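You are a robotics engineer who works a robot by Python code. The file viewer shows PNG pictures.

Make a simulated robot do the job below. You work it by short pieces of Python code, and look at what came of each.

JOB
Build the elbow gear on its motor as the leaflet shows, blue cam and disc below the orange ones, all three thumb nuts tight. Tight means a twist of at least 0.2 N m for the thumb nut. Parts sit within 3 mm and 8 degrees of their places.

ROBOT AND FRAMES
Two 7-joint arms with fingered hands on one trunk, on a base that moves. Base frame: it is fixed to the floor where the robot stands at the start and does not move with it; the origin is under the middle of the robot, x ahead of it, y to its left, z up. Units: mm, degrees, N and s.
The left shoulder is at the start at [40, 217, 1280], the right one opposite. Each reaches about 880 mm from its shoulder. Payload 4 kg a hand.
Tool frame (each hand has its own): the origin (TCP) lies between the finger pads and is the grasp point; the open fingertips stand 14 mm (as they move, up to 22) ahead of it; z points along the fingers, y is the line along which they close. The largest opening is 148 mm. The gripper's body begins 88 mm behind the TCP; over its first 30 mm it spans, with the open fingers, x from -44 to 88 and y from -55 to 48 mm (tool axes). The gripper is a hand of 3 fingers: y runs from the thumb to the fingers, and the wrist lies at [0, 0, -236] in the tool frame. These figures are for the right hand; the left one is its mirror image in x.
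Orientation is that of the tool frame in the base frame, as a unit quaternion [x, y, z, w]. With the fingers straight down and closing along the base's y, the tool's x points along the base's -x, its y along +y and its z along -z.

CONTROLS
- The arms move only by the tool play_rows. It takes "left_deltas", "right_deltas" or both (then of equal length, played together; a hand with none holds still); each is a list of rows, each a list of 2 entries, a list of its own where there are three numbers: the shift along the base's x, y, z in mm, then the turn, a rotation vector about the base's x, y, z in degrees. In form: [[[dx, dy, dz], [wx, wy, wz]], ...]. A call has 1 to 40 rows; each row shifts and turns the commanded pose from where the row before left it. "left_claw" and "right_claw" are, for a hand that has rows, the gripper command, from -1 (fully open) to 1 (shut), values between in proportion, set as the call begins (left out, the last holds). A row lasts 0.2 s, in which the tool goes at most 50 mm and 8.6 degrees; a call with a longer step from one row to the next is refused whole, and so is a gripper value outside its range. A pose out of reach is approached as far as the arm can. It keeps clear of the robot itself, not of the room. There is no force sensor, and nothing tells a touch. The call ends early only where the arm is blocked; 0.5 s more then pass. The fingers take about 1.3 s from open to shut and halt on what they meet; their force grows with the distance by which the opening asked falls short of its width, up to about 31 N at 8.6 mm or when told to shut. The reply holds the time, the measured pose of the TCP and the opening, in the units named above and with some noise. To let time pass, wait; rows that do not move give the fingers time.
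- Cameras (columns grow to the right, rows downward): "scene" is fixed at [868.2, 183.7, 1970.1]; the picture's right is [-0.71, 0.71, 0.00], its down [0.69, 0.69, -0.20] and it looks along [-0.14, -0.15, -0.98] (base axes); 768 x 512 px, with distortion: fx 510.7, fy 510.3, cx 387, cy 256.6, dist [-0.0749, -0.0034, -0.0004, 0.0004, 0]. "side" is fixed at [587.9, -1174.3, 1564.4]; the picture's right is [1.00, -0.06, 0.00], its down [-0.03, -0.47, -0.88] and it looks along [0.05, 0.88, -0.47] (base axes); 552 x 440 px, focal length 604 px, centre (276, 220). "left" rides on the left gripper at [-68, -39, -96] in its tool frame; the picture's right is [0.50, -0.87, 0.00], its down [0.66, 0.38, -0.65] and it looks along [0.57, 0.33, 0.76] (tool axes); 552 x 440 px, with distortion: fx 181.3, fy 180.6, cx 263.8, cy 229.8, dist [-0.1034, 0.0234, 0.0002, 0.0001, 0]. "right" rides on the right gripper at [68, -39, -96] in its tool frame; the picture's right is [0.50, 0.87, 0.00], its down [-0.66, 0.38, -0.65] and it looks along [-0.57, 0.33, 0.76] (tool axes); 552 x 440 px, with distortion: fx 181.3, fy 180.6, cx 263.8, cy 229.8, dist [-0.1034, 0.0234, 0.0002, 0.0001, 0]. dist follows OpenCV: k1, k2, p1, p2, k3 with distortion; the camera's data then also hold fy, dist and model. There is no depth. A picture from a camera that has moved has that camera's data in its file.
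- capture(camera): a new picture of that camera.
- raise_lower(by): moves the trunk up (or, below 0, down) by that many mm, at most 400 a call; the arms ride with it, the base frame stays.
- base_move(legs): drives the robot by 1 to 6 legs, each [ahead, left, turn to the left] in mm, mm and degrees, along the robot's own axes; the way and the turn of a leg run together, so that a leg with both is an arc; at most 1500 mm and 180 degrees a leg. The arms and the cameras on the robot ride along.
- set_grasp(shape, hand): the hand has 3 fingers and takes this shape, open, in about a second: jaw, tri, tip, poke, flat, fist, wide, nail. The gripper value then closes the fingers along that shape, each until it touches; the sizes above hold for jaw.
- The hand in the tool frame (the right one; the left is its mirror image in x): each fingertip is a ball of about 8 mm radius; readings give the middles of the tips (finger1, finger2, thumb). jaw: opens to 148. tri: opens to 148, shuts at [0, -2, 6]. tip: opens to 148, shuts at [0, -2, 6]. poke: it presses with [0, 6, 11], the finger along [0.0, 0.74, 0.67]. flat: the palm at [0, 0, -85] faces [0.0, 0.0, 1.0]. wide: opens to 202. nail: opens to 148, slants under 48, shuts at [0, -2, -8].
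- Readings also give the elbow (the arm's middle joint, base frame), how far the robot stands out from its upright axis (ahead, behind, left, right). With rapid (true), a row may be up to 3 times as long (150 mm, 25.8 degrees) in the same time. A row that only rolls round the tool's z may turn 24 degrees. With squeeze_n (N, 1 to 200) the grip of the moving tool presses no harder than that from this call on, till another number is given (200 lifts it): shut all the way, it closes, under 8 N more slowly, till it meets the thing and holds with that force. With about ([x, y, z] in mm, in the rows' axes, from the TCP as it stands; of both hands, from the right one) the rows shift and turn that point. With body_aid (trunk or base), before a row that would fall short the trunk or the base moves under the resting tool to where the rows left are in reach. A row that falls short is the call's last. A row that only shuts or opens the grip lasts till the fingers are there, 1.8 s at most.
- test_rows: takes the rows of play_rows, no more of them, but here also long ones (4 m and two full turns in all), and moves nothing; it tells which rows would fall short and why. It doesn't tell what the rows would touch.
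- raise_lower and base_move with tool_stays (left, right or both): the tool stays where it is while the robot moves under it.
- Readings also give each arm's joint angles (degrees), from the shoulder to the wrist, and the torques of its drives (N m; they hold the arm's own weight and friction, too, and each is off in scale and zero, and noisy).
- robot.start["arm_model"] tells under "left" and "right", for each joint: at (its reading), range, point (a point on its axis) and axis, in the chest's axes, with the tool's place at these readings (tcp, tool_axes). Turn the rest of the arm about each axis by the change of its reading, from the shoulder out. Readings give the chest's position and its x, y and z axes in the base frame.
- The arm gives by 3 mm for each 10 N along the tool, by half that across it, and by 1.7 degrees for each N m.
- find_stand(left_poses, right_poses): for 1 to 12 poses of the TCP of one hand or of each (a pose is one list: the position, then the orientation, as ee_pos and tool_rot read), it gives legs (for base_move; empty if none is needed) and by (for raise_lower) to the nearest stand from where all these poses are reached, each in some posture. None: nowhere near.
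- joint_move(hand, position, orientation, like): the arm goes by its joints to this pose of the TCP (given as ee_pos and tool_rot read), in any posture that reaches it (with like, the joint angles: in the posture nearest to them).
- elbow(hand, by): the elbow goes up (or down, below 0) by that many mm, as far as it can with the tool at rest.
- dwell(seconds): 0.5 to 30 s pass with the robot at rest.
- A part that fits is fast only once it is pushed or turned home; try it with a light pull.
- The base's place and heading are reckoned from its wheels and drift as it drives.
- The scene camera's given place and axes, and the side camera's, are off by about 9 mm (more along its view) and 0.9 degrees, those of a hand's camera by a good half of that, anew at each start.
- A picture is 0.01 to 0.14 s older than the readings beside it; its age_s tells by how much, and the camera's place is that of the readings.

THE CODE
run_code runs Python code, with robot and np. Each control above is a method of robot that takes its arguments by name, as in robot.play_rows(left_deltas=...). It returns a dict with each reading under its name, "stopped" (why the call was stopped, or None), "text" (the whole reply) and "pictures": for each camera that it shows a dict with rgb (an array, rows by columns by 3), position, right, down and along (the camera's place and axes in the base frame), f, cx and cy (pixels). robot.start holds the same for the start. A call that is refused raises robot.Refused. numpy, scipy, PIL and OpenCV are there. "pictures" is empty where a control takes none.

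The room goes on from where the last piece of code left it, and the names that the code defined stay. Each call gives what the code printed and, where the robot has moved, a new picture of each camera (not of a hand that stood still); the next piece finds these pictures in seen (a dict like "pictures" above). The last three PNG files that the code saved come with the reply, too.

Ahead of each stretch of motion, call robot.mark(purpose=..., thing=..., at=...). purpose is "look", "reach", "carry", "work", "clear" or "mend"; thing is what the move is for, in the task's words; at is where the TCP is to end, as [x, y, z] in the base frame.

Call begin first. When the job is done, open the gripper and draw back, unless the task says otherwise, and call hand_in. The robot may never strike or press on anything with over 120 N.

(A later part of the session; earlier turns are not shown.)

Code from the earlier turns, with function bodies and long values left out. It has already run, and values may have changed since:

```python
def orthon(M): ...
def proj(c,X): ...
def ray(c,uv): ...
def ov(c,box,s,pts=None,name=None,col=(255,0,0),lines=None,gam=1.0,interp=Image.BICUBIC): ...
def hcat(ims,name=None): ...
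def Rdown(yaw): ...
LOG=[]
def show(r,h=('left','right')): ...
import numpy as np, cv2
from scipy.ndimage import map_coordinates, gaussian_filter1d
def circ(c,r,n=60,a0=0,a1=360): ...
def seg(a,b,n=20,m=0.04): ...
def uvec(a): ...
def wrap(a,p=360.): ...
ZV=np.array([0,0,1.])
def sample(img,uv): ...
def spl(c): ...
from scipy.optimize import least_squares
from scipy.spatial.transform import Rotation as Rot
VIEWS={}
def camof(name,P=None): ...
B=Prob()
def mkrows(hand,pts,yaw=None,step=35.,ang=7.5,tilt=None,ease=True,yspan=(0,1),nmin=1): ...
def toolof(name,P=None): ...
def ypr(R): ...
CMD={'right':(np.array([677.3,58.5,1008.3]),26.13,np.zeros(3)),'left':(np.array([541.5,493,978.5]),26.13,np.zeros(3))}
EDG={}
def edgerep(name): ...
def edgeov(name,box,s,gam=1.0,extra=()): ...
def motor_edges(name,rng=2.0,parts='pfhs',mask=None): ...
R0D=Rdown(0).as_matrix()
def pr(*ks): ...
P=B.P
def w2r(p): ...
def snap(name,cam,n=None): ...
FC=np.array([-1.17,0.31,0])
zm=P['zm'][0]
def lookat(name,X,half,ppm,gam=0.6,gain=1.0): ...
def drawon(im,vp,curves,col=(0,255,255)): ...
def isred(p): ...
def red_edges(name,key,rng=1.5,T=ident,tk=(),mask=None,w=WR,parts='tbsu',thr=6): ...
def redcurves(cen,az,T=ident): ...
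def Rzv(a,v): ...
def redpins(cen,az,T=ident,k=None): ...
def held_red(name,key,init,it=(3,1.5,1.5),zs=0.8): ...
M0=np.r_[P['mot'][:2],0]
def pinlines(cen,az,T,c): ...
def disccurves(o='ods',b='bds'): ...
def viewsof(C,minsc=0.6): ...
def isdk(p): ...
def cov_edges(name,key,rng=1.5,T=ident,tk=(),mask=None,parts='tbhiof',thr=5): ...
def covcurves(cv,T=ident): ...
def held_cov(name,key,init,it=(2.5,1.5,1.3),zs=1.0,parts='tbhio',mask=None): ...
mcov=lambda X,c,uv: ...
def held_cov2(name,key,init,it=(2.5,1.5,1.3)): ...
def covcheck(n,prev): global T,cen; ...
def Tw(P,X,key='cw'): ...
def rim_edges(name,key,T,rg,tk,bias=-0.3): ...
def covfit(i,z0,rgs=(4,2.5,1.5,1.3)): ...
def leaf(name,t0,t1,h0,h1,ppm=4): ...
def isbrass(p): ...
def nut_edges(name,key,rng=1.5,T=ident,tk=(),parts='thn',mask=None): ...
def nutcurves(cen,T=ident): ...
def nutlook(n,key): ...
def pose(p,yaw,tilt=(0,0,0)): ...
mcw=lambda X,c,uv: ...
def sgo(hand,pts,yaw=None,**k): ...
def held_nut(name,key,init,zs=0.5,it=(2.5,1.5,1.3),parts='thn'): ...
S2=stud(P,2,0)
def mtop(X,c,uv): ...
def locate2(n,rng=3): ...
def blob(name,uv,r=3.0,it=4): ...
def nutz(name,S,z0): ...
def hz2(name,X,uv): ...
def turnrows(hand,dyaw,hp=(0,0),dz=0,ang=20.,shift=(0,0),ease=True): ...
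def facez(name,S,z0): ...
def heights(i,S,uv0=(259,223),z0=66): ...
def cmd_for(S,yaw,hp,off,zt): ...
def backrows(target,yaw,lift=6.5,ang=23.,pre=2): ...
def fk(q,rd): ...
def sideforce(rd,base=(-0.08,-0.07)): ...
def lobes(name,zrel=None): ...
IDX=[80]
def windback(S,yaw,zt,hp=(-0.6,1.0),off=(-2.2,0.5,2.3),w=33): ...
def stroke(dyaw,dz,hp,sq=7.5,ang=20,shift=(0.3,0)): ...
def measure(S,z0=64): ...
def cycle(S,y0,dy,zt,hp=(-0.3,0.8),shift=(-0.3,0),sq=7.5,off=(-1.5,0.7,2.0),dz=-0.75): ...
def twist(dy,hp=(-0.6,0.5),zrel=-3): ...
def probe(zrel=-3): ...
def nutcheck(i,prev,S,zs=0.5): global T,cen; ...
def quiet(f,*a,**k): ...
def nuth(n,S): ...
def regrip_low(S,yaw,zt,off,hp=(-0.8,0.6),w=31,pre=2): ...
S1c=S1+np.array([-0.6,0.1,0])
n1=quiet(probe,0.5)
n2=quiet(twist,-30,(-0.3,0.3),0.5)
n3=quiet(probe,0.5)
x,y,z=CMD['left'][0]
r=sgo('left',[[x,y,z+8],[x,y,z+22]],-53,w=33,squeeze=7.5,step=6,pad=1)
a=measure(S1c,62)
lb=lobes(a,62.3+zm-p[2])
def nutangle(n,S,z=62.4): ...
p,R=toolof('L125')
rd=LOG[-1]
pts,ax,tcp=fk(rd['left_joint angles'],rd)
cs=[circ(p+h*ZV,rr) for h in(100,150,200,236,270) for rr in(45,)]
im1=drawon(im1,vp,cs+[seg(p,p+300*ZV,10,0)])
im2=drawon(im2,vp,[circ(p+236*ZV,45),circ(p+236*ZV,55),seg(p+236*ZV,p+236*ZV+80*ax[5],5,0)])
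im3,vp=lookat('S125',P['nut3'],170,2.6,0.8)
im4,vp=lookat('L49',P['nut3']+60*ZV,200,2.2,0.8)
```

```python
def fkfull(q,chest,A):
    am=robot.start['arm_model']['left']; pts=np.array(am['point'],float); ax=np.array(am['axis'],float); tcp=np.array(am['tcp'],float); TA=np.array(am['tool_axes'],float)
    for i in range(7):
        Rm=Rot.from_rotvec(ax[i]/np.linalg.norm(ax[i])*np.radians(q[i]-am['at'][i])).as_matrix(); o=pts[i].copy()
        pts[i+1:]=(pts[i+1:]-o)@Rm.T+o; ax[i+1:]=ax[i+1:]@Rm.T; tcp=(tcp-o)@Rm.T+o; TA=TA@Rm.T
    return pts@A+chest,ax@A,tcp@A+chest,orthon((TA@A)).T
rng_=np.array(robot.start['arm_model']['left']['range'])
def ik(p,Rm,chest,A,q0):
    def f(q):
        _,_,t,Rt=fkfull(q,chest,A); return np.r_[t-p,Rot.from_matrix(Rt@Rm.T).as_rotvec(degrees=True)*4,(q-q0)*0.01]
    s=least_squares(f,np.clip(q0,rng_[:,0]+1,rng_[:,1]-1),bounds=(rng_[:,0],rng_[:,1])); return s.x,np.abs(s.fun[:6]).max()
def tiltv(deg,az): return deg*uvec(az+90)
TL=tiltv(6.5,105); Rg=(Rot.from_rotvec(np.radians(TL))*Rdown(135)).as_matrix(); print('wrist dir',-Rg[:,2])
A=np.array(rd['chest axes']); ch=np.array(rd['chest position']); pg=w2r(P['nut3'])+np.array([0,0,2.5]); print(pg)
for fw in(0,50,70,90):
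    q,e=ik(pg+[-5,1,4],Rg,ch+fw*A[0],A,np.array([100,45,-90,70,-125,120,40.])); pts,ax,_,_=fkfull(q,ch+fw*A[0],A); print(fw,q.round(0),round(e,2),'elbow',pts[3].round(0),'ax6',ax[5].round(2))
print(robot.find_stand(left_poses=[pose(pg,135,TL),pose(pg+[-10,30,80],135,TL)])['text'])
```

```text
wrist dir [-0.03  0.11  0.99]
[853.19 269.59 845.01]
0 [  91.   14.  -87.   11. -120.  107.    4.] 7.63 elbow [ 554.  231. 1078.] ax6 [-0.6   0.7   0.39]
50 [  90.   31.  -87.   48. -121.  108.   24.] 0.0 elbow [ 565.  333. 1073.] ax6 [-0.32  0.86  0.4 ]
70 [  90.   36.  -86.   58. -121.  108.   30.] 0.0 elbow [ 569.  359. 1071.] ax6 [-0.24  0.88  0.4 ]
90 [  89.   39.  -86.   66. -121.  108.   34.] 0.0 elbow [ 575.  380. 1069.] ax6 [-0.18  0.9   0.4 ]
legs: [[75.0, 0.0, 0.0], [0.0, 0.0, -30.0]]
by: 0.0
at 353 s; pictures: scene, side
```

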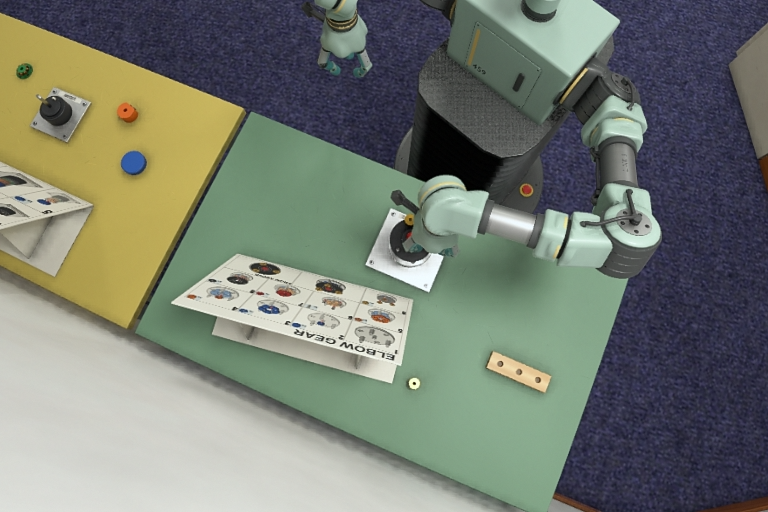

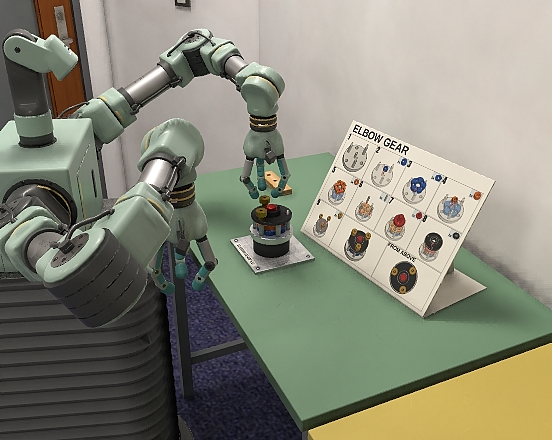

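```python
robot.mark(purpose='reach',thing='thumb nut',at=[float(v) for v in pg])
x,y,z=CMD['left'][0]
r=sgo('left',[[x+3,y+30,995],[660,260,985]],55,w=40,step=30,ang=8.3)
before=np.array(r['left_ee_pos']); b0=np.array(r['robot x, y, heading'])
r=robot.base_move(legs=[[70,0,0]]); show(r,'left'); b1=np.array(r['robot x, y, heading'])
def ride(c,b0,b1):
    Rm=Rot.from_euler('z',b1[2]-b0[2],degrees=True); return (Rm.apply(c[0]-np.r_[b0[:2],0])+np.r_[b1[:2],0],c[1]+b1[2]-b0[2],c[2])
for h in CMD: CMD[h]=ride(CMD[h],b0,b1)
LOG[-1]['cmd']=dict(CMD); print(CMD,np.array(r['left_ee_pos'])-CMD['left'][0])
EP=4; B.par('ep4',P['ep3'].copy(),[3,3,0.5])
IDX[0]+=1; n='L%d'%IDX[0]; snap(n,'left'); snap('S%d'%IDX[0],'scene',6)
ov(camof(n),(0,0,552,440),2.5).save('b.png')
```

```text
stopped None t 357.4 base [169.2, -68.3, 3.3] chest [175.2, -68.9, 1070.8]
left [658.  262.1 988.8] yaw,ty,tx [55.64 -0.1   0.31] open 39.9 elbow [413.5, 405.5, 1217.8]
   q [124.5, 45.7, -115.5, 91.9, -102.3, 109.3, -32.2] tau [18.15, -4.76, 6.53, -3.51, 0.0, 0.0, -0.12] tips [[-24.3, 13.7, 5.7], [24.4, 13.9, 6.1], [0.3, -27.6, 6.7]]
   rows 16 cmd [660. 260. 985.] 55 meas-cmd [-2.   2.1  3.8]
stopped None t 359.2 base [236.8, -61.8, 3.5] chest [243.6, -63.1, 1068.9]
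left [726.7 266.3 990.1] yaw,ty,tx [55.64 -0.1   0.31] open 40.1 elbow [486.7, 413.4, 1215.7]
   q [124.6, 45.8, -115.5, 92.1, -102.3, 109.3, -32.1] tau [16.86, -4.89, 6.38, -3.42, -0.04, -0.18, -0.13] tips [[-24.3, 13.7, 5.7], [24.4, 13.9, 6.1], [0.3, -27.6, 6.7]]
{'right': (array([ 546.15, -304.12,  991.3 ]), np.float64(69.2), array([0., 0., 0.])), 'left': (array([726.45, 268.21, 985.  ]), np.float64(55.2), array([0., 0., 0.]))} [ 0.25 -1.91  5.1 ]
L126 tool from camera [729.18 261.67 990.09] [55.24 -0.15  0.23] (reckoned)-cmd [ 0.36 -3.91  5.09]
at 359 s; pictures: scene, right, left, side, b.png
```

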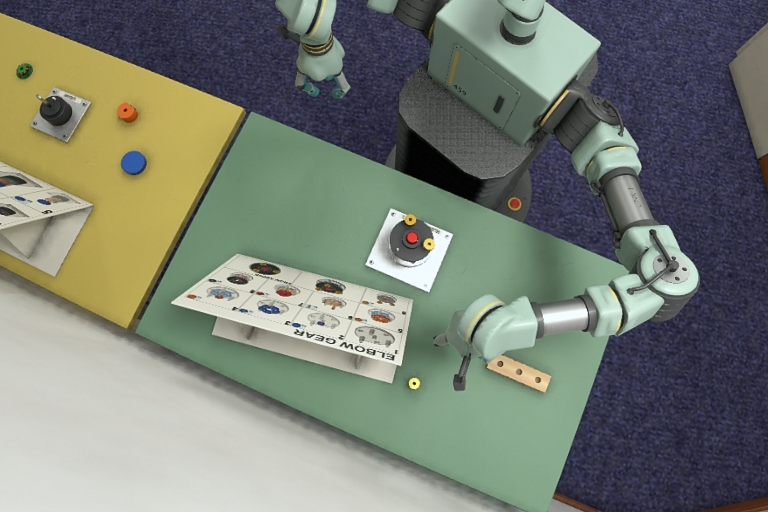

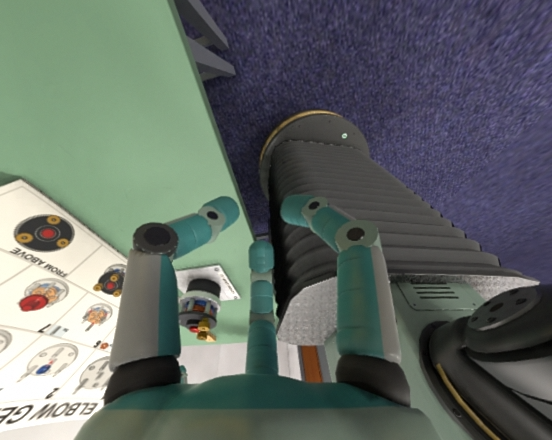

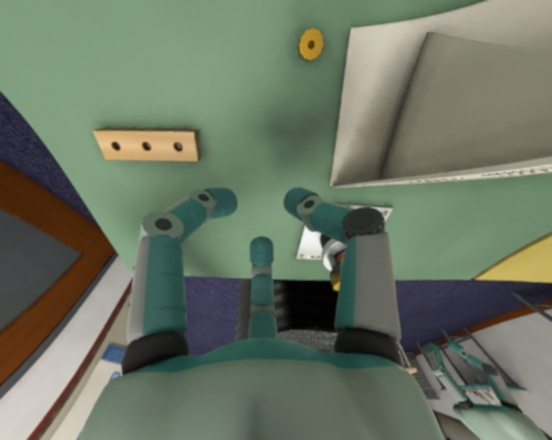

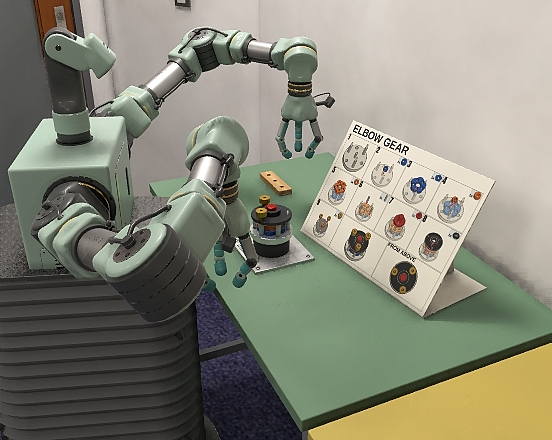

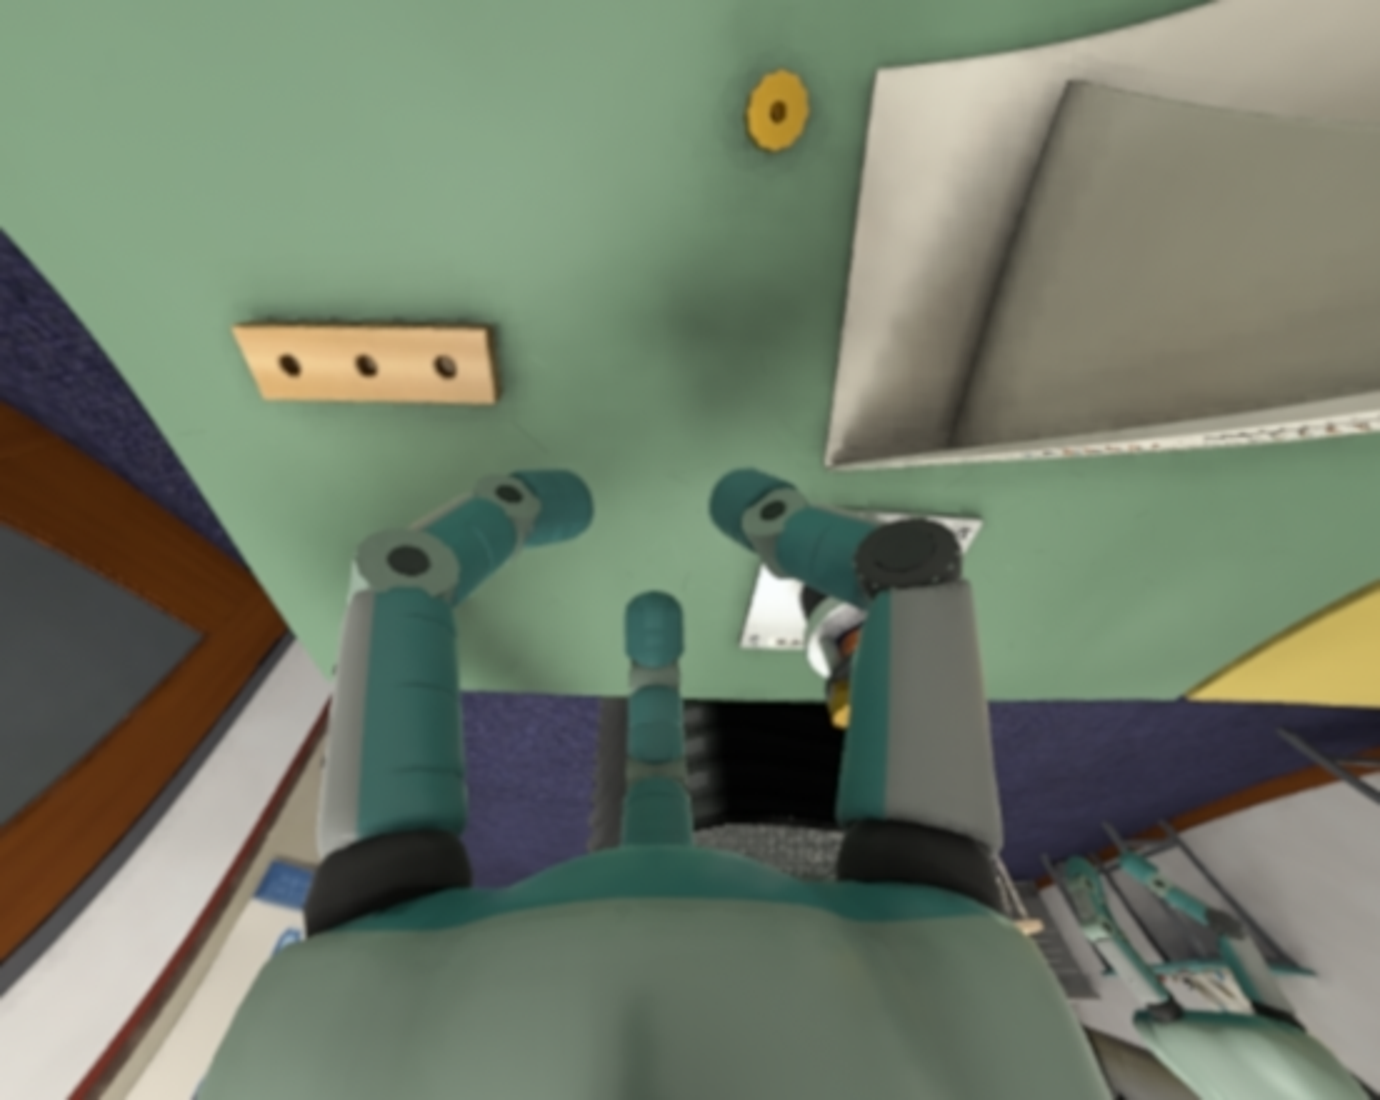

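```python
import inspect
from PIL import Image
ims=[robot.capture(camera=c)['pictures'][c]['rgb'] for c in ('scene','side','left','right')]
Image.fromarray(ims[0]).resize((1536,1024),Image.LANCZOS).save('a.png')
Image.fromarray(np.hstack([ims[1],ims[2],ims[3]])).save('b.png')
```

```text
at 359 s; pictures: a.png, b.png
```

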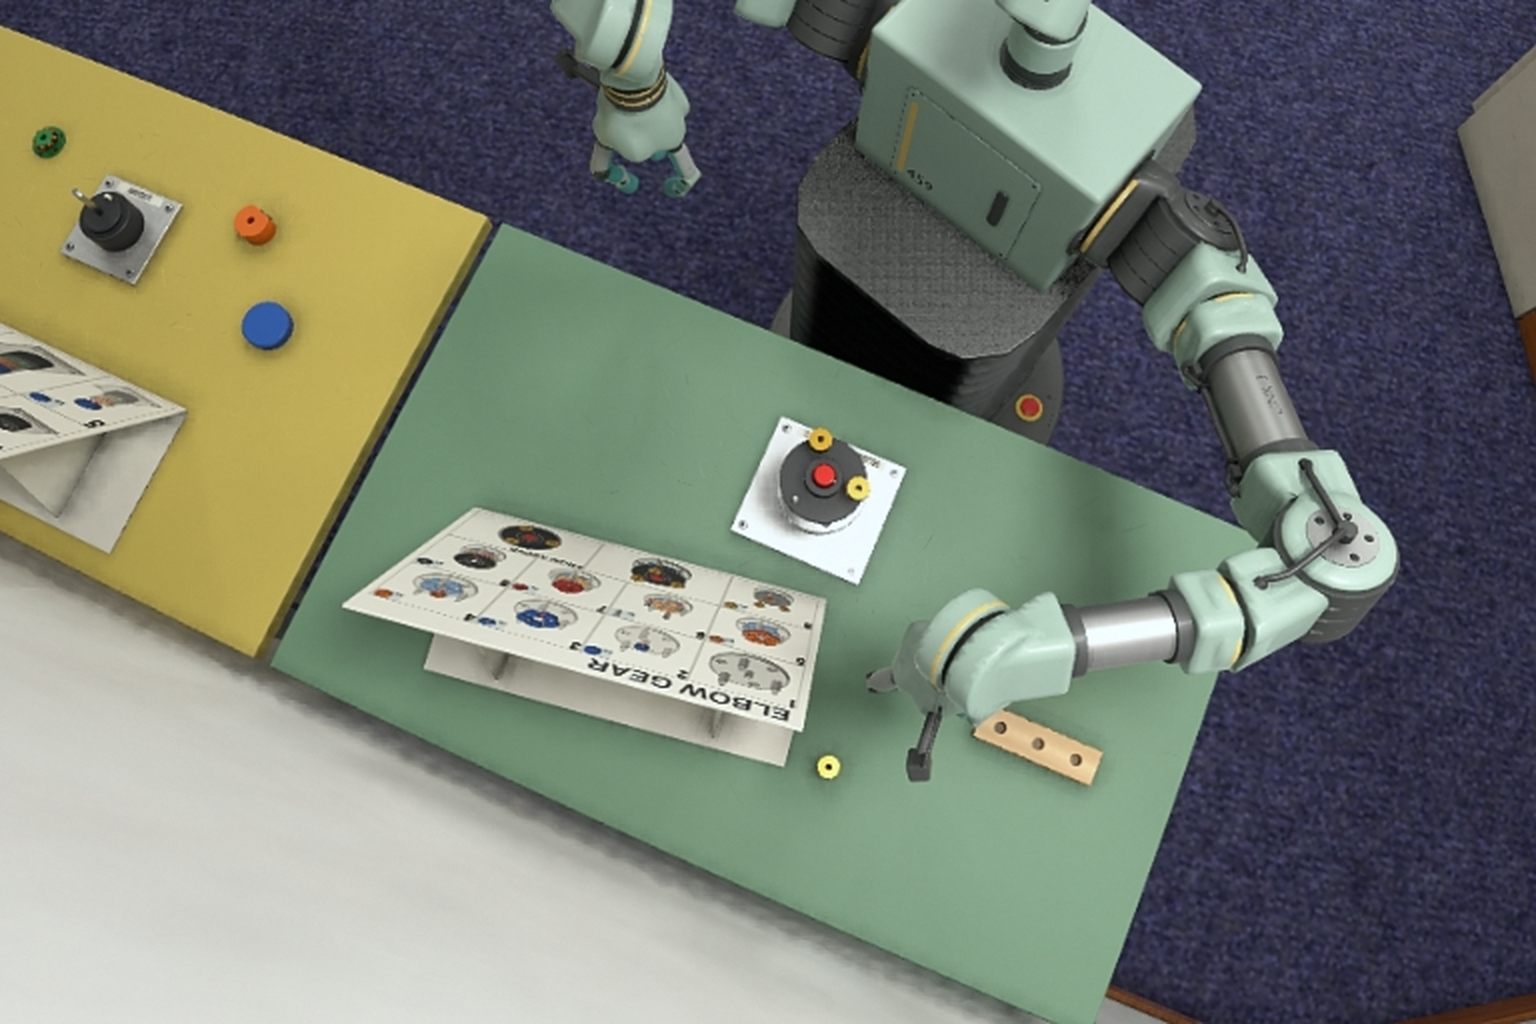

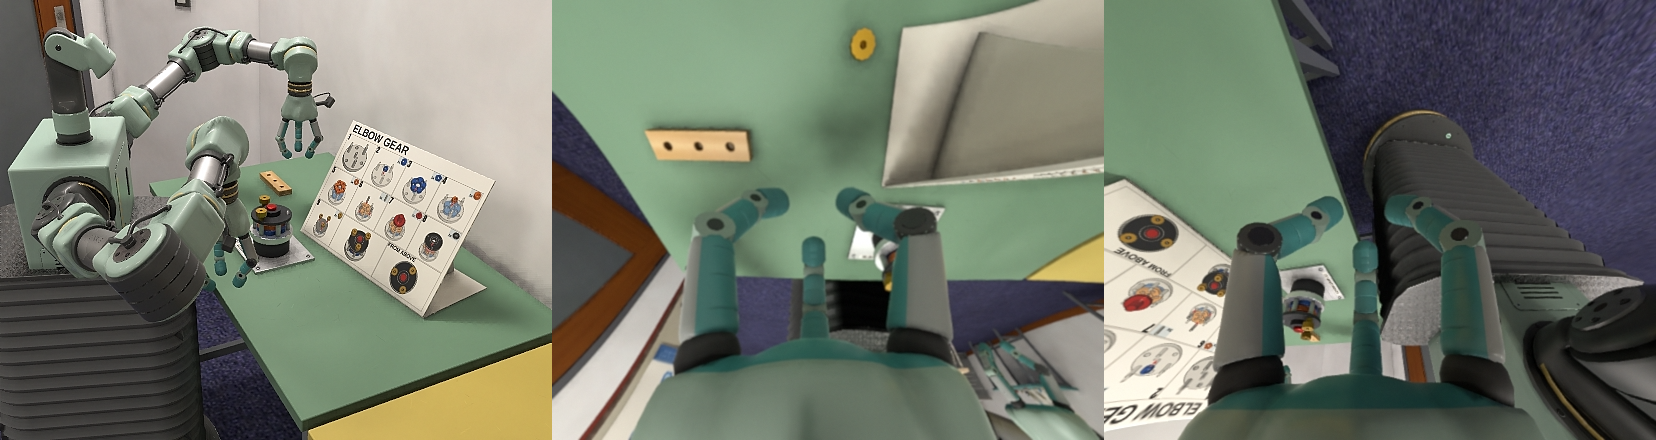

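```python
d,im=nutlook('L126','nut3')
c=camof('L126')
def bp(c,uv,z):
    v=ray(c,np.array([uv],float))[0]; return c['position']+v*((z-c['position'][2])/v[2])
for nm,uv,z in (('base corner',(350,28),822),('strut corner',(425,32),822)):
    X=bp(c,uv,z); print(nm,X, 'side dist',(X[:2]-[724,135])@[-0.507,0.862])
print('top corner px',proj(c,np.array([[855,212,1084.],[724,135,827.]])))
print(TL, FC)
tg=w2r(P['tmp'])
print(tg)
rows,end=mkrows('left',[(800,300,950),(846,292,895),tg+[0,3,25]],135,tilt=TL)
print(len(rows),end); print(robot.test_rows(left_deltas=rows)['text'])
hcat([im,ov(c,(260,0,460,200),4)]).save('b.png')
```

```text
[729.18 261.67 990.09] [55.24 -0.15  0.23] nut [858.2  262.89 842.56] d [ 129.93    2.   -147.52]
L126 tmpt:25 -0.02/0.11 tmpn:14 +0.02/0.18 tmph:16 -0.07/0.07
base corner [892.15 230.15 822.  ] side dist -3.23187136934727
strut corner [924.6  153.98 822.  ] side dist -85.34231596259144
top corner px [[ 1.28e+12 -1.95e+11]
 [ 3.29e+02  1.89e+02]]
[-6.28 -1.68  0.  ] [-1.17  0.31  0.  ]
[855.81 266.25 842.56]
13 (array([855.81, 269.25, 867.56]), 135, array([-6.28, -1.68,  0.  ]))
every row is in reach
left fingertips at the last pose, as now bent (base frame): [[831.0, 273.0, 864.0], [865.0, 240.0, 868.0], [877.0, 286.0, 863.0]]
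at 359 s; pictures: scene, side, b.png
```

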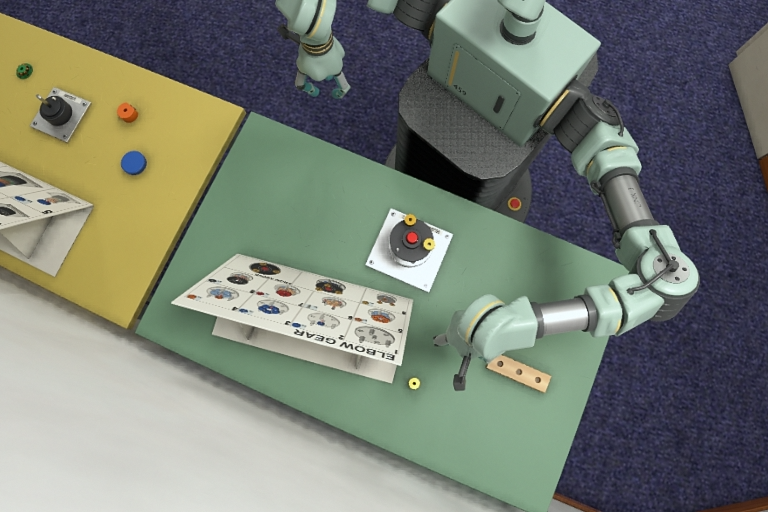

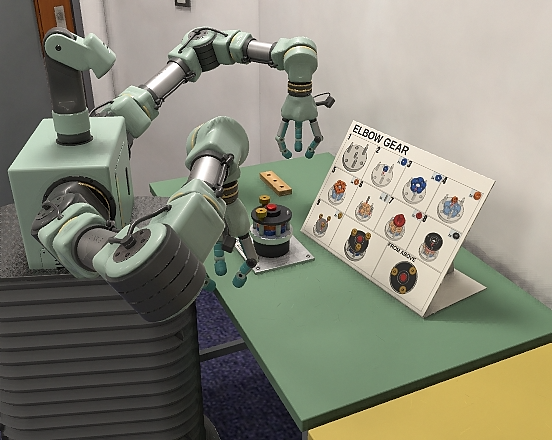

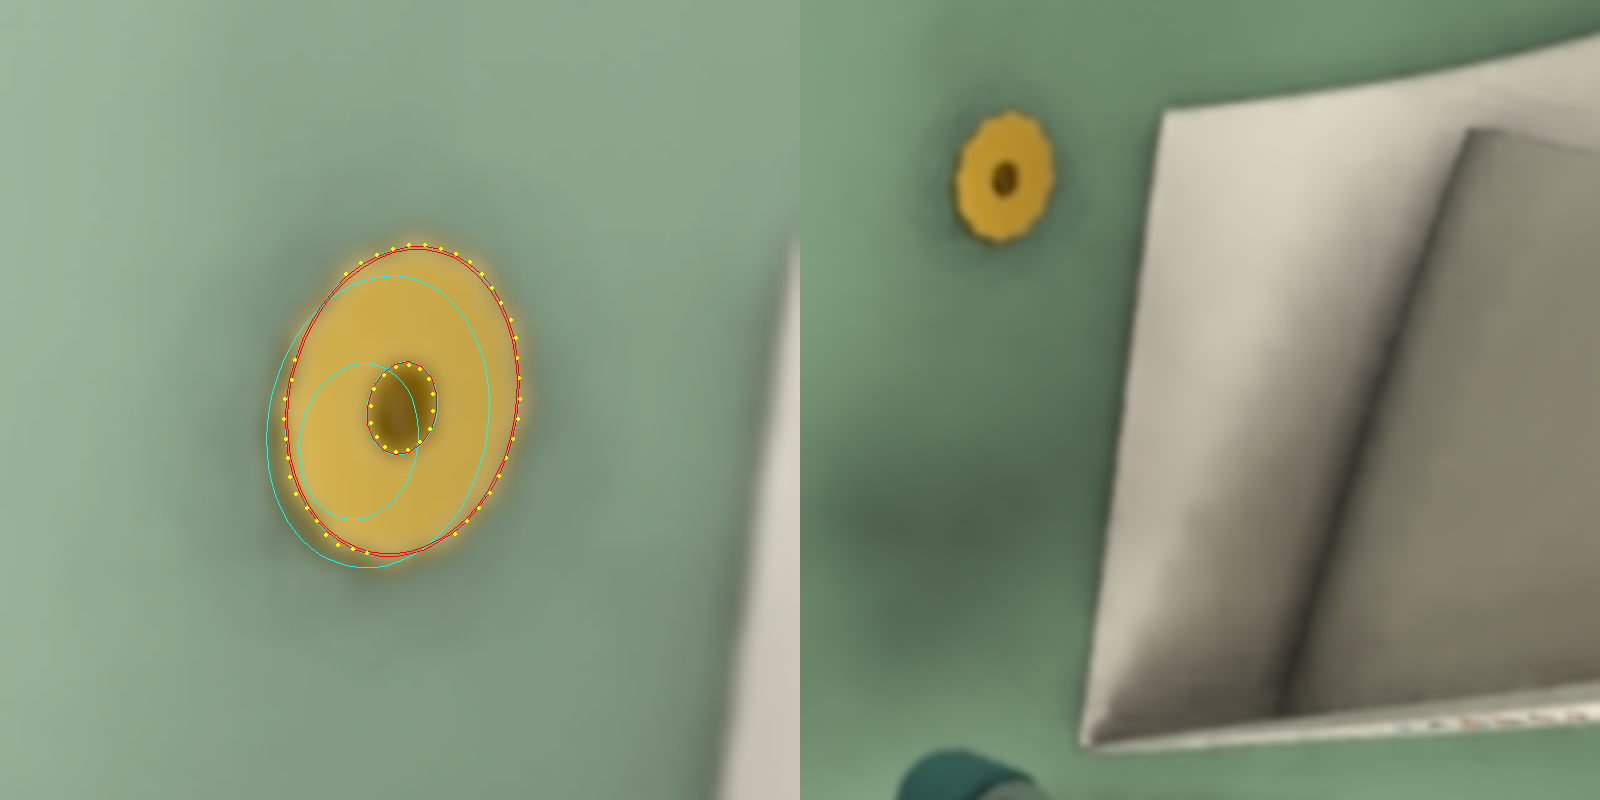

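```python
r=LOG[-1]; print(r['text'])
tg=w2r(P['tmp']); NUT3r=tg.copy()
ax=Rot.from_rotvec(np.radians(TL)).apply([0,0,1.])
hov=np.r_[tg[:2]-Rzv(135,FC)[:2]+[-0.3,1.5],847.0]
pts=[(790,298,960),hov+ax*75+[-6,10,0],hov+ax*35,hov]
rows,end=mkrows('left',pts,135,tilt=TL,yspan=(0,0.75))
p=CMD['left'][0].copy(); R=Rdown(CMD['left'][1])
edge=np.array([[724,135,827.]])+np.linspace(0,1,60)[:,None]*(np.array([[855,212,1084.]])-[[724,135,827.]])
edge=np.array([w2r(e) for e in edge])
for d_,w_ in rows:
    p=p+d_; R=Rot.from_rotvec(np.radians(w_))*R
    L=R.inv().apply(edge-p); h=-L[:,2]; rad=np.hypot(L[:,0],L[:,1]); m=(h>-14)&(h<330)
    cam=np.linalg.norm(L-[-68,-39,-96],axis=1).min()
    print(np.round(p,1),np.round(ypr(R.as_matrix()),1),'min radial dist of leaflet edge',rad[m].min().round(0),'at h',h[m][rad[m].argmin()].round(0),'cam',cam.round(0))
print(robot.test_rows(left_deltas=rows)['text'])
```

```text
clock: 359.2
left_ee_pos: [726.7, 266.3, 990.1]
left_tool_rot: [-0.467, 0.885, 0.002, 0.002]
left_opening: 40.1
left_shape: jaw
left_fingertips: [[-24.3, 13.7, 5.7], [24.4, 13.9, 6.1], [0.3, -27.6, 6.7]]
left_joint angles: [124.6, 45.8, -115.5, 92.1, -102.3, 109.3, -32.1]
left_joint torques: [16.86, -4.89, 6.38, -3.42, -0.04, -0.18, -0.13]
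left_elbow: [486.7, 413.4, 1215.7]
right_ee_pos: [547.8, -308.3, 990.4]
right_tool_rot: [-0.568, 0.823, 0.001, -0.001]
right_opening: 32.8
right_shape: jaw
right_fingertips: [[21.7, 12.5, 5.8], [-22.1, 11.9, 6.4], [0.4, -25.7, 6.0]]
right_joint angles: [122.2, 62.0, -89.8, 138.0, -99.6, 120.5, 61.0]
right_joint torques: [7.08, -6.84, 4.19, -5.18, -0.17, -0.04, -0.34]
right_elbow: [480.5, -574.8, 1174.7]
trunk travel left (down, up): [-240.0, 265.0]
robot x, y, heading: [236.8, -61.8, 3.5]
stands out: [607.0, 276.0, 538.0, 588.0]
chest position: [243.6, -63.1, 1068.9]
chest axes: [[0.9982, 0.0598, -0.0029], [-0.0598, 0.9982, 0.0001], [0.0029, 0.0001, 1.0]]
[732.2 270.9 982.7] [59.9 -0.1 -0.4] min radial dist of leaflet edge 110.0 at h -13.0 cam 109.0
[739.7 274.4 979.8] [65.4 -0.2 -0.8] min radial dist of leaflet edge 109.0 at h -11.0 cam 117.0
[748.7 278.6 976.2] [71.5 -0.3 -1.3] min radial dist of leaflet edge 108.0 at h 1.0 cam 127.0
[759.3 283.4 972. ] [78.1 -0.5 -1.8] min radial dist of leaflet edge 107.0 at h 22.0 cam 137.0
[771.3 288.1 966.9] [85.1 -0.6 -2.4] min radial dist of leaflet edge 107.0 at h 47.0 cam 148.0
[784.5 292.  960.7] [92.3 -0.8 -2.9] min radial dist of leaflet edge 105.0 at h 70.0 cam 158.0
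[798.4 293.9 953.2] [99.6 -0.9 -3.5] min radial dist of leaflet edge 102.0 at h 98.0 cam 165.0
[812.5 293.4 944.6] [106.8  -1.1  -4.1] min radial dist of leaflet edge 98.0 at h 124.0 cam 170.0
[826.1 290.9 935.2] [113.8  -1.2  -4.6] min radial dist of leaflet edge 92.0 at h 142.0 cam 172.0
[838.  287.5 924.3] [120.2  -1.4  -5.1] min radial dist of leaflet edge 88.0 at h 152.0 cam 173.0
[846.9 283.3 911.7] [126.2  -1.5  -5.6] min radial dist of leaflet edge 85.0 at h 165.0 cam 173.0
[850.9 278.5 898.1] [131.4  -1.6  -6. ] min radial dist of leaflet edge 83.0 at h 178.0 cam 172.0
[852.8 274.6 884.9] [134.9  -1.7  -6.3] min radial dist of leaflet edge 81.0 at h 191.0 cam 171.0
[853.9 272.  872.9] [134.9  -1.7  -6.3] min radial dist of leaflet edge 80.0 at h 204.0 cam 173.0
[854.4 270.5 862.4] [134.9  -1.7  -6.3] min radial dist of leaflet edge 79.0 at h 214.0 cam 175.0
[854.7 269.5 853.7] [134.9  -1.7  -6.3] min radial dist of leaflet edge 79.0 at h 223.0 cam 177.0
[854.9 268.8 847. ] [134.9  -1.7  -6.3] min radial dist of leaflet edge 79.0 at h 230.0 cam 179.0
every row is in reach
left fingertips at the last pose, as now bent (base frame): [[830.0, 273.0, 843.0], [864.0, 239.0, 848.0], [876.0, 286.0, 843.0]]
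at 359 s; pictures: scene, side
```

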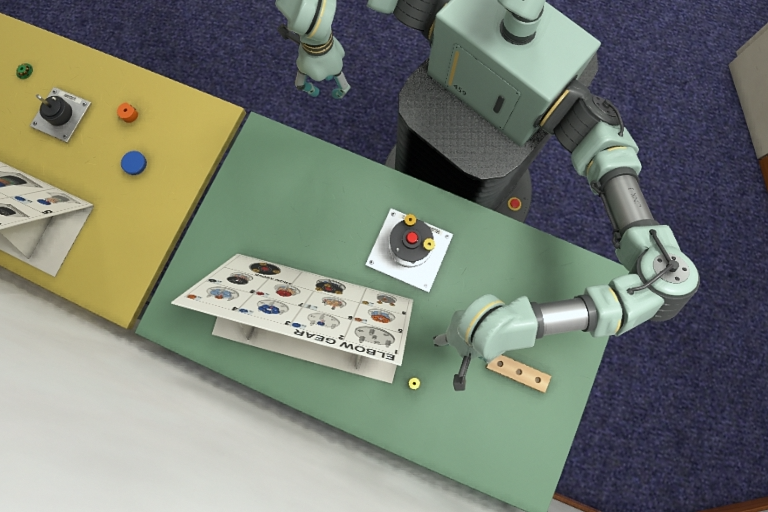

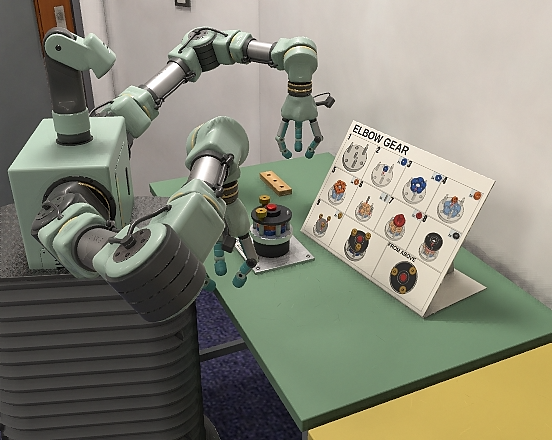

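```python
hov=hov+[0,1.0,0]
pts=[(790,298,960),hov+ax*75+[-6,10,0],hov+ax*35,hov]
robot.mark(purpose='reach',thing='thumb nut',at=[float(v) for v in hov])
r=sgo('left',pts,135,tilt=TL,yspan=(0,0.75))
IDX[0]+=1; n='L%d'%IDX[0]; snap(n,'left')
P['nut3']=P['tmp'].copy()
d,im=nutlook(n,'nut3')
print(r['left_joint angles'],r['left_fingertips'])
im.save('b.png')
```

```text
stopped None t 363.0 base [236.8, -61.8, 3.5] chest [245.6, -64.2, 1068.9]
left [856.4 267.2 850.8] yaw,ty,tx [135.06  -1.42  -6.17] open 40.1 elbow [575.8, 351.7, 1114.3]
   q [98.8, 33.4, -107.2, 56.8, -101.0, 96.7, 33.3] tau [22.44, -0.84, 5.84, -2.13, -0.06, -0.14, -0.05] tips [[-24.3, 13.7, 5.7], [24.4, 13.9, 6.1], [0.3, -27.6, 6.7]]
   rows 17 cmd [854.91 269.79 847.  ] 135 meas-cmd [ 1.49 -2.59  3.8 ]
L127 tool from camera [858.74 264.61 850.81] [134.83  -1.3   -6.12] (reckoned)-cmd [ 1.44 -1.82  3.81]
[858.74 264.61 850.81] [134.83  -1.3   -6.12] nut [858.29 265.51 842.52] d [-1.06  1.94 -8.42]
L127 tmpt:19 +0.02/0.14 tmpn:15 -0.20/0.35 tmph:16 +0.15/0.08
[98.8, 33.4, -107.2, 56.8, -101.0, 96.7, 33.3] [[-24.3, 13.7, 5.7], [24.4, 13.9, 6.1], [0.3, -27.6, 6.7]]
at 363 s; pictures: scene, left, side, b.png
```

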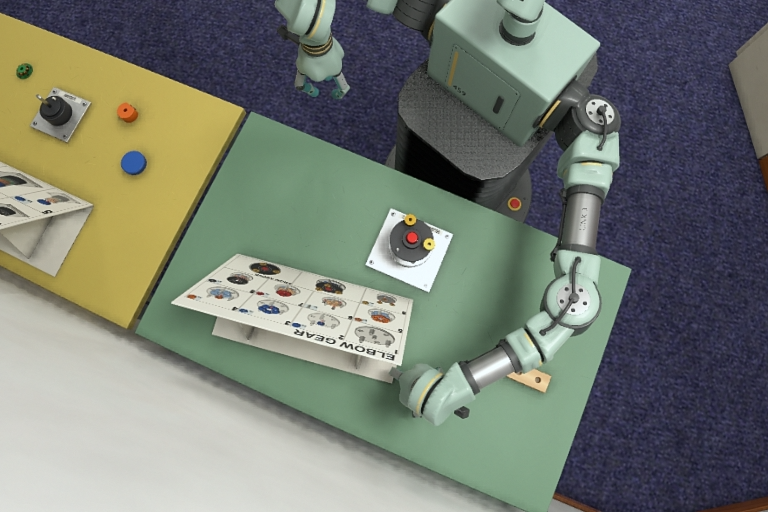

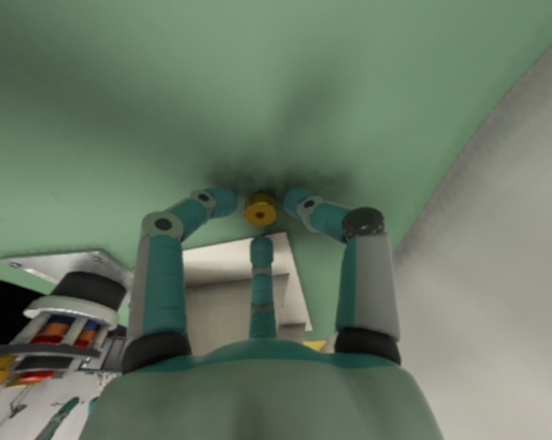

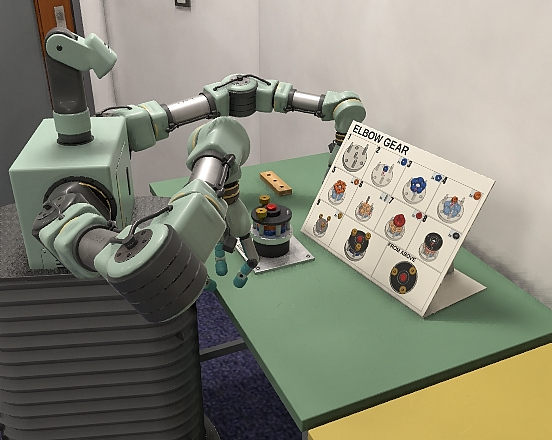

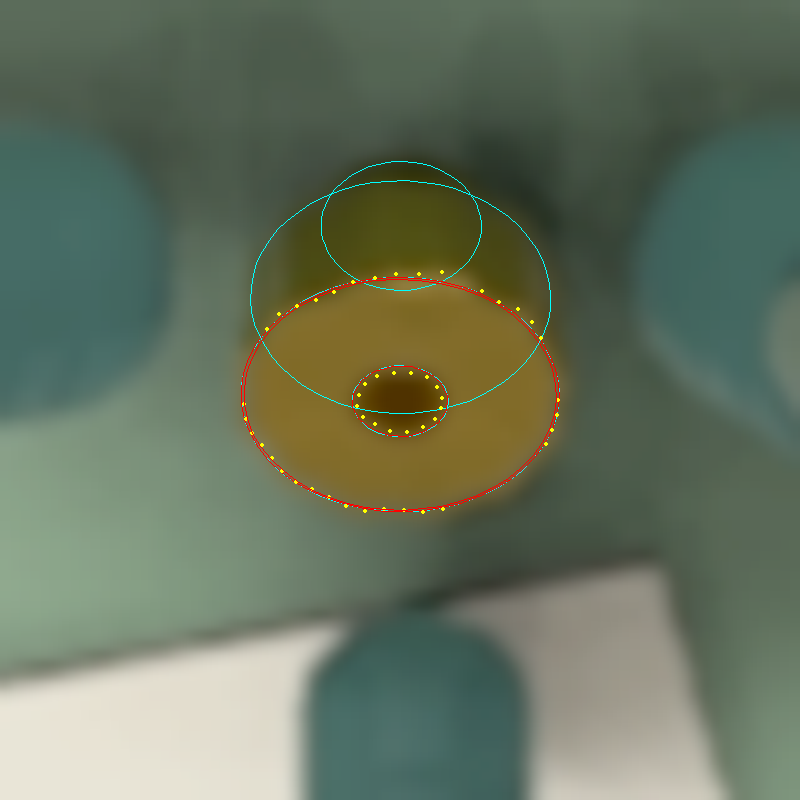

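```python
print(B.P['v_L127'], [k for k in B.terms if 'L127' in str(k)], [k for k in B.terms if 'L126' in str(k)])
print([k for k in B.terms if 'nut3' in str(k)], [k for k in B.terms if 'ep4' in str(k) or 'ep3' in str(k)])
B.par('tmp',P['nut3'],[5,5,5])
for rg in (3,1.8,1.3): nut_edges(n,'tmp',rg); B.solve(['tmp'])
print(P['tmp'],B.sd['tmp']); edgerep(n)
for t in 'thn': B.terms.pop(('e',n,'tmp'+t),None); EDG.pop((n,'tmp'+t),None)
motor_edges(n,3,'p',mtop); rim_edges(n,'cw',Tw,3,['cw_t']); edgerep(n)
edgeov(n,(0,230,160,410),6,gam=0.8).save('b.png')
```

```text
[0. 0. 0. 0. 0. 0.] [('read', 'L127')] [('read', 'L126')]
[('e', 'L49', 'nut3t'), ('e', 'L49', 'nut3h'), ('e', 'L50', 'nut3t'), ('e', 'L50', 'nut3h'), ('e', 'L52', 'nut3t'), ('e', 'L52', 'nut3h'), ('e', 'L54', 'nut3t'), ('e', 'L54', 'nut3h')] []
[858.32 265.38 842.38] [0.13 0.5  0.56]
L127 tmpt:19 -0.00/0.14 tmpn:15 -0.22/0.35 tmph:16 +0.15/0.08
L127 pl1:10 -2.27/0.16 pl2:47 -0.35/0.17 pl3:18 +0.44/0.33 cwt:19 +1.60/1.39 cwb:28 -1.95/0.52
at 363 s; pictures: b.png
```

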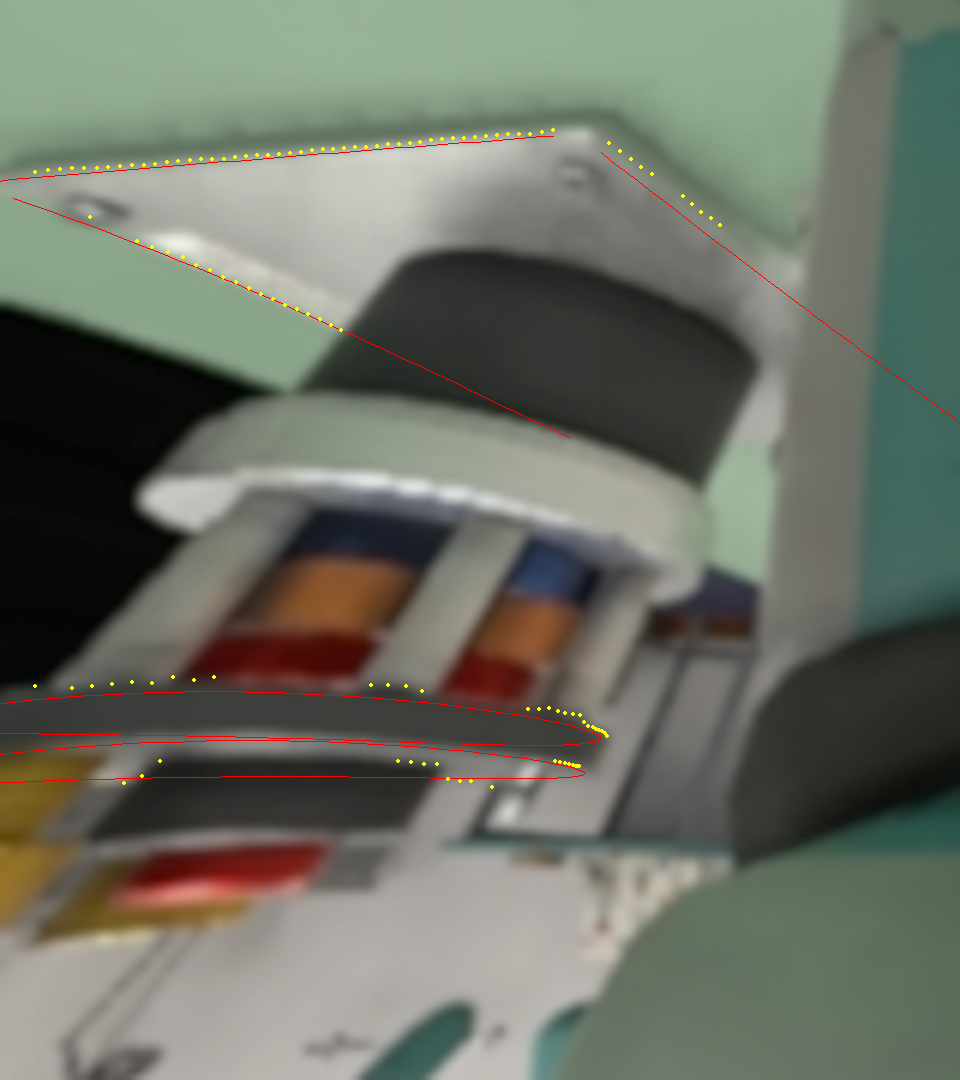

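```python
for k in [k for k in B.terms if k[0]=='e' and k[1]=='L127']: B.terms.pop(k)
for k in [k for k in EDG if k[0]=='L127']: EDG.pop(k)
tgt=CMD['left'][0]+[-0.8,2.5,-7.3]
robot.mark(purpose='reach',thing='thumb nut',at=[float(v) for v in tgt])
r=sgo('left',[tgt],step=4,ease=False)
IDX[0]+=1; n='L%d'%IDX[0]; snap(n,'left')
d,im=nutlook(n,'nut3')
print('want d', np.r_[0.18,-0.66]+[-0.45,0.03])
im.save('b.png')
```

```text
stopped None t 363.8 base [236.8, -61.8, 3.5] chest [245.6, -64.1, 1068.9]
left [855.2 269.  843. ] yaw,ty,tx [135.06  -1.42  -6.17] open 40.1 elbow [576.6, 353.1, 1107.6]
   q [98.2, 33.8, -107.1, 57.2, -101.1, 95.9, 33.6] tau [22.29, -0.48, 5.83, -2.01, -0.07, -0.16, -0.05] tips [[-24.3, 13.7, 5.7], [24.4, 13.9, 6.1], [0.3, -27.6, 6.7]]
   rows 2 cmd [854.11 272.29 839.7 ] 135 meas-cmd [ 1.09 -3.29  3.3 ]
L128 tool from camera [858.35 266.67 844.42] [134.79  -1.27  -6.2 ] (reckoned)-cmd [ 1.84 -2.26  4.72]
[858.35 266.67 844.42] [134.79  -1.27  -6.2 ] nut [859.17 265.18 842.62] d [ 0.22 -0.45 -1.93]
L128 tmpt:20 -0.06/0.21 tmpn:15 -0.17/0.36 tmph:16 +0.17/0.17
want d [-0.27 -0.63]
at 364 s; pictures: scene, left, side, b.png
```

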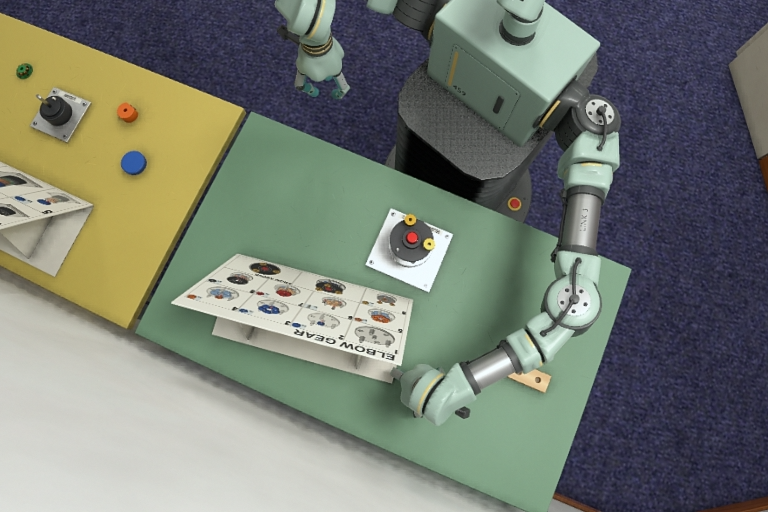

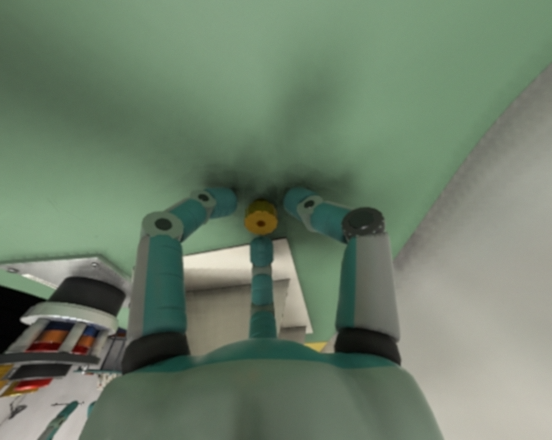

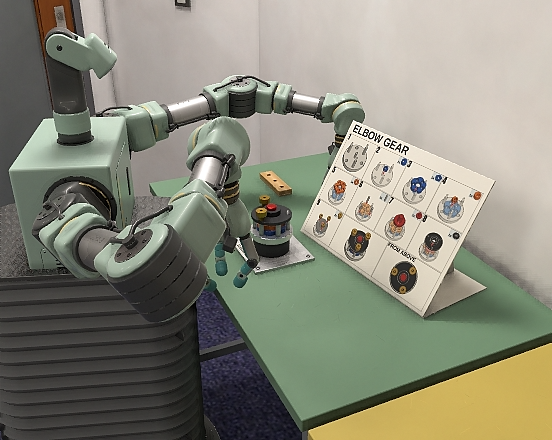

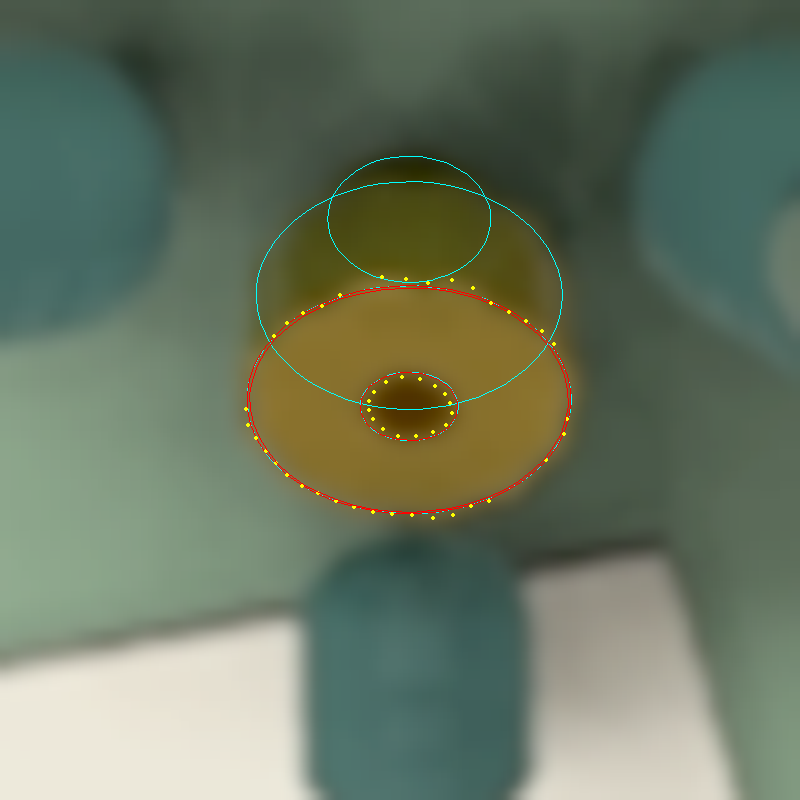

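```python
for m in ('L127','L128'):
  for parts in ('thn','th','t'):
    B.par('tmp',P['nut3'],[5,5,5])
    for rg in (3,1.8,1.3): nut_edges(m,'tmp',rg,parts=parts); B.solve(['tmp'])
    p,R=toolof(m); fc=p+R@R0D.T@np.r_[FC[:2],0]
    print(m,parts,P['tmp'],B.sd['tmp'],'d',P['tmp']-fc)
    for t in 'thn': B.terms.pop(('e',m,'tmp'+t),None); EDG.pop((m,'tmp'+t),None)
# scale from the nut and the leaflet's base corner
for m,uv in (('L127',(286.5,232.5)),('L128',(286.5,238.5))):
    c=camof(m); print(m,blob(m,proj(c,P['nut3'])[0],7))
hcat([ov(camof(m),(220,180,310,270),9,gam=0.7) for m in ('L127','L128')]).save('b.png')
```

```text
L127 thn [858.32 265.38 842.38] [0.13 0.5  0.56] d [-1.03  1.81 -8.56]
L127 th [858.51 264.44 841.42] [0.18 0.71 0.77] d [-0.84  0.88 -9.52]
L127 t [858.44 264.76 841.85] [0.36 1.37 1.3 ] d [-0.91  1.19 -9.08]
L128 thn [859.09 265.5  842.93] [0.14 0.52 0.53] d [ 0.14 -0.13 -1.61]
L128 th [859.47 263.91 841.45] [0.19 0.77 0.75] d [ 0.51 -1.72 -3.09]
L128 t [859.11 264.56 842.18] [0.39 1.61 1.4 ] d [ 0.16 -1.07 -2.37]
L127 [260.06 215.16]
L128 [260.98 223.7 ]
at 364 s; pictures: b.png
```

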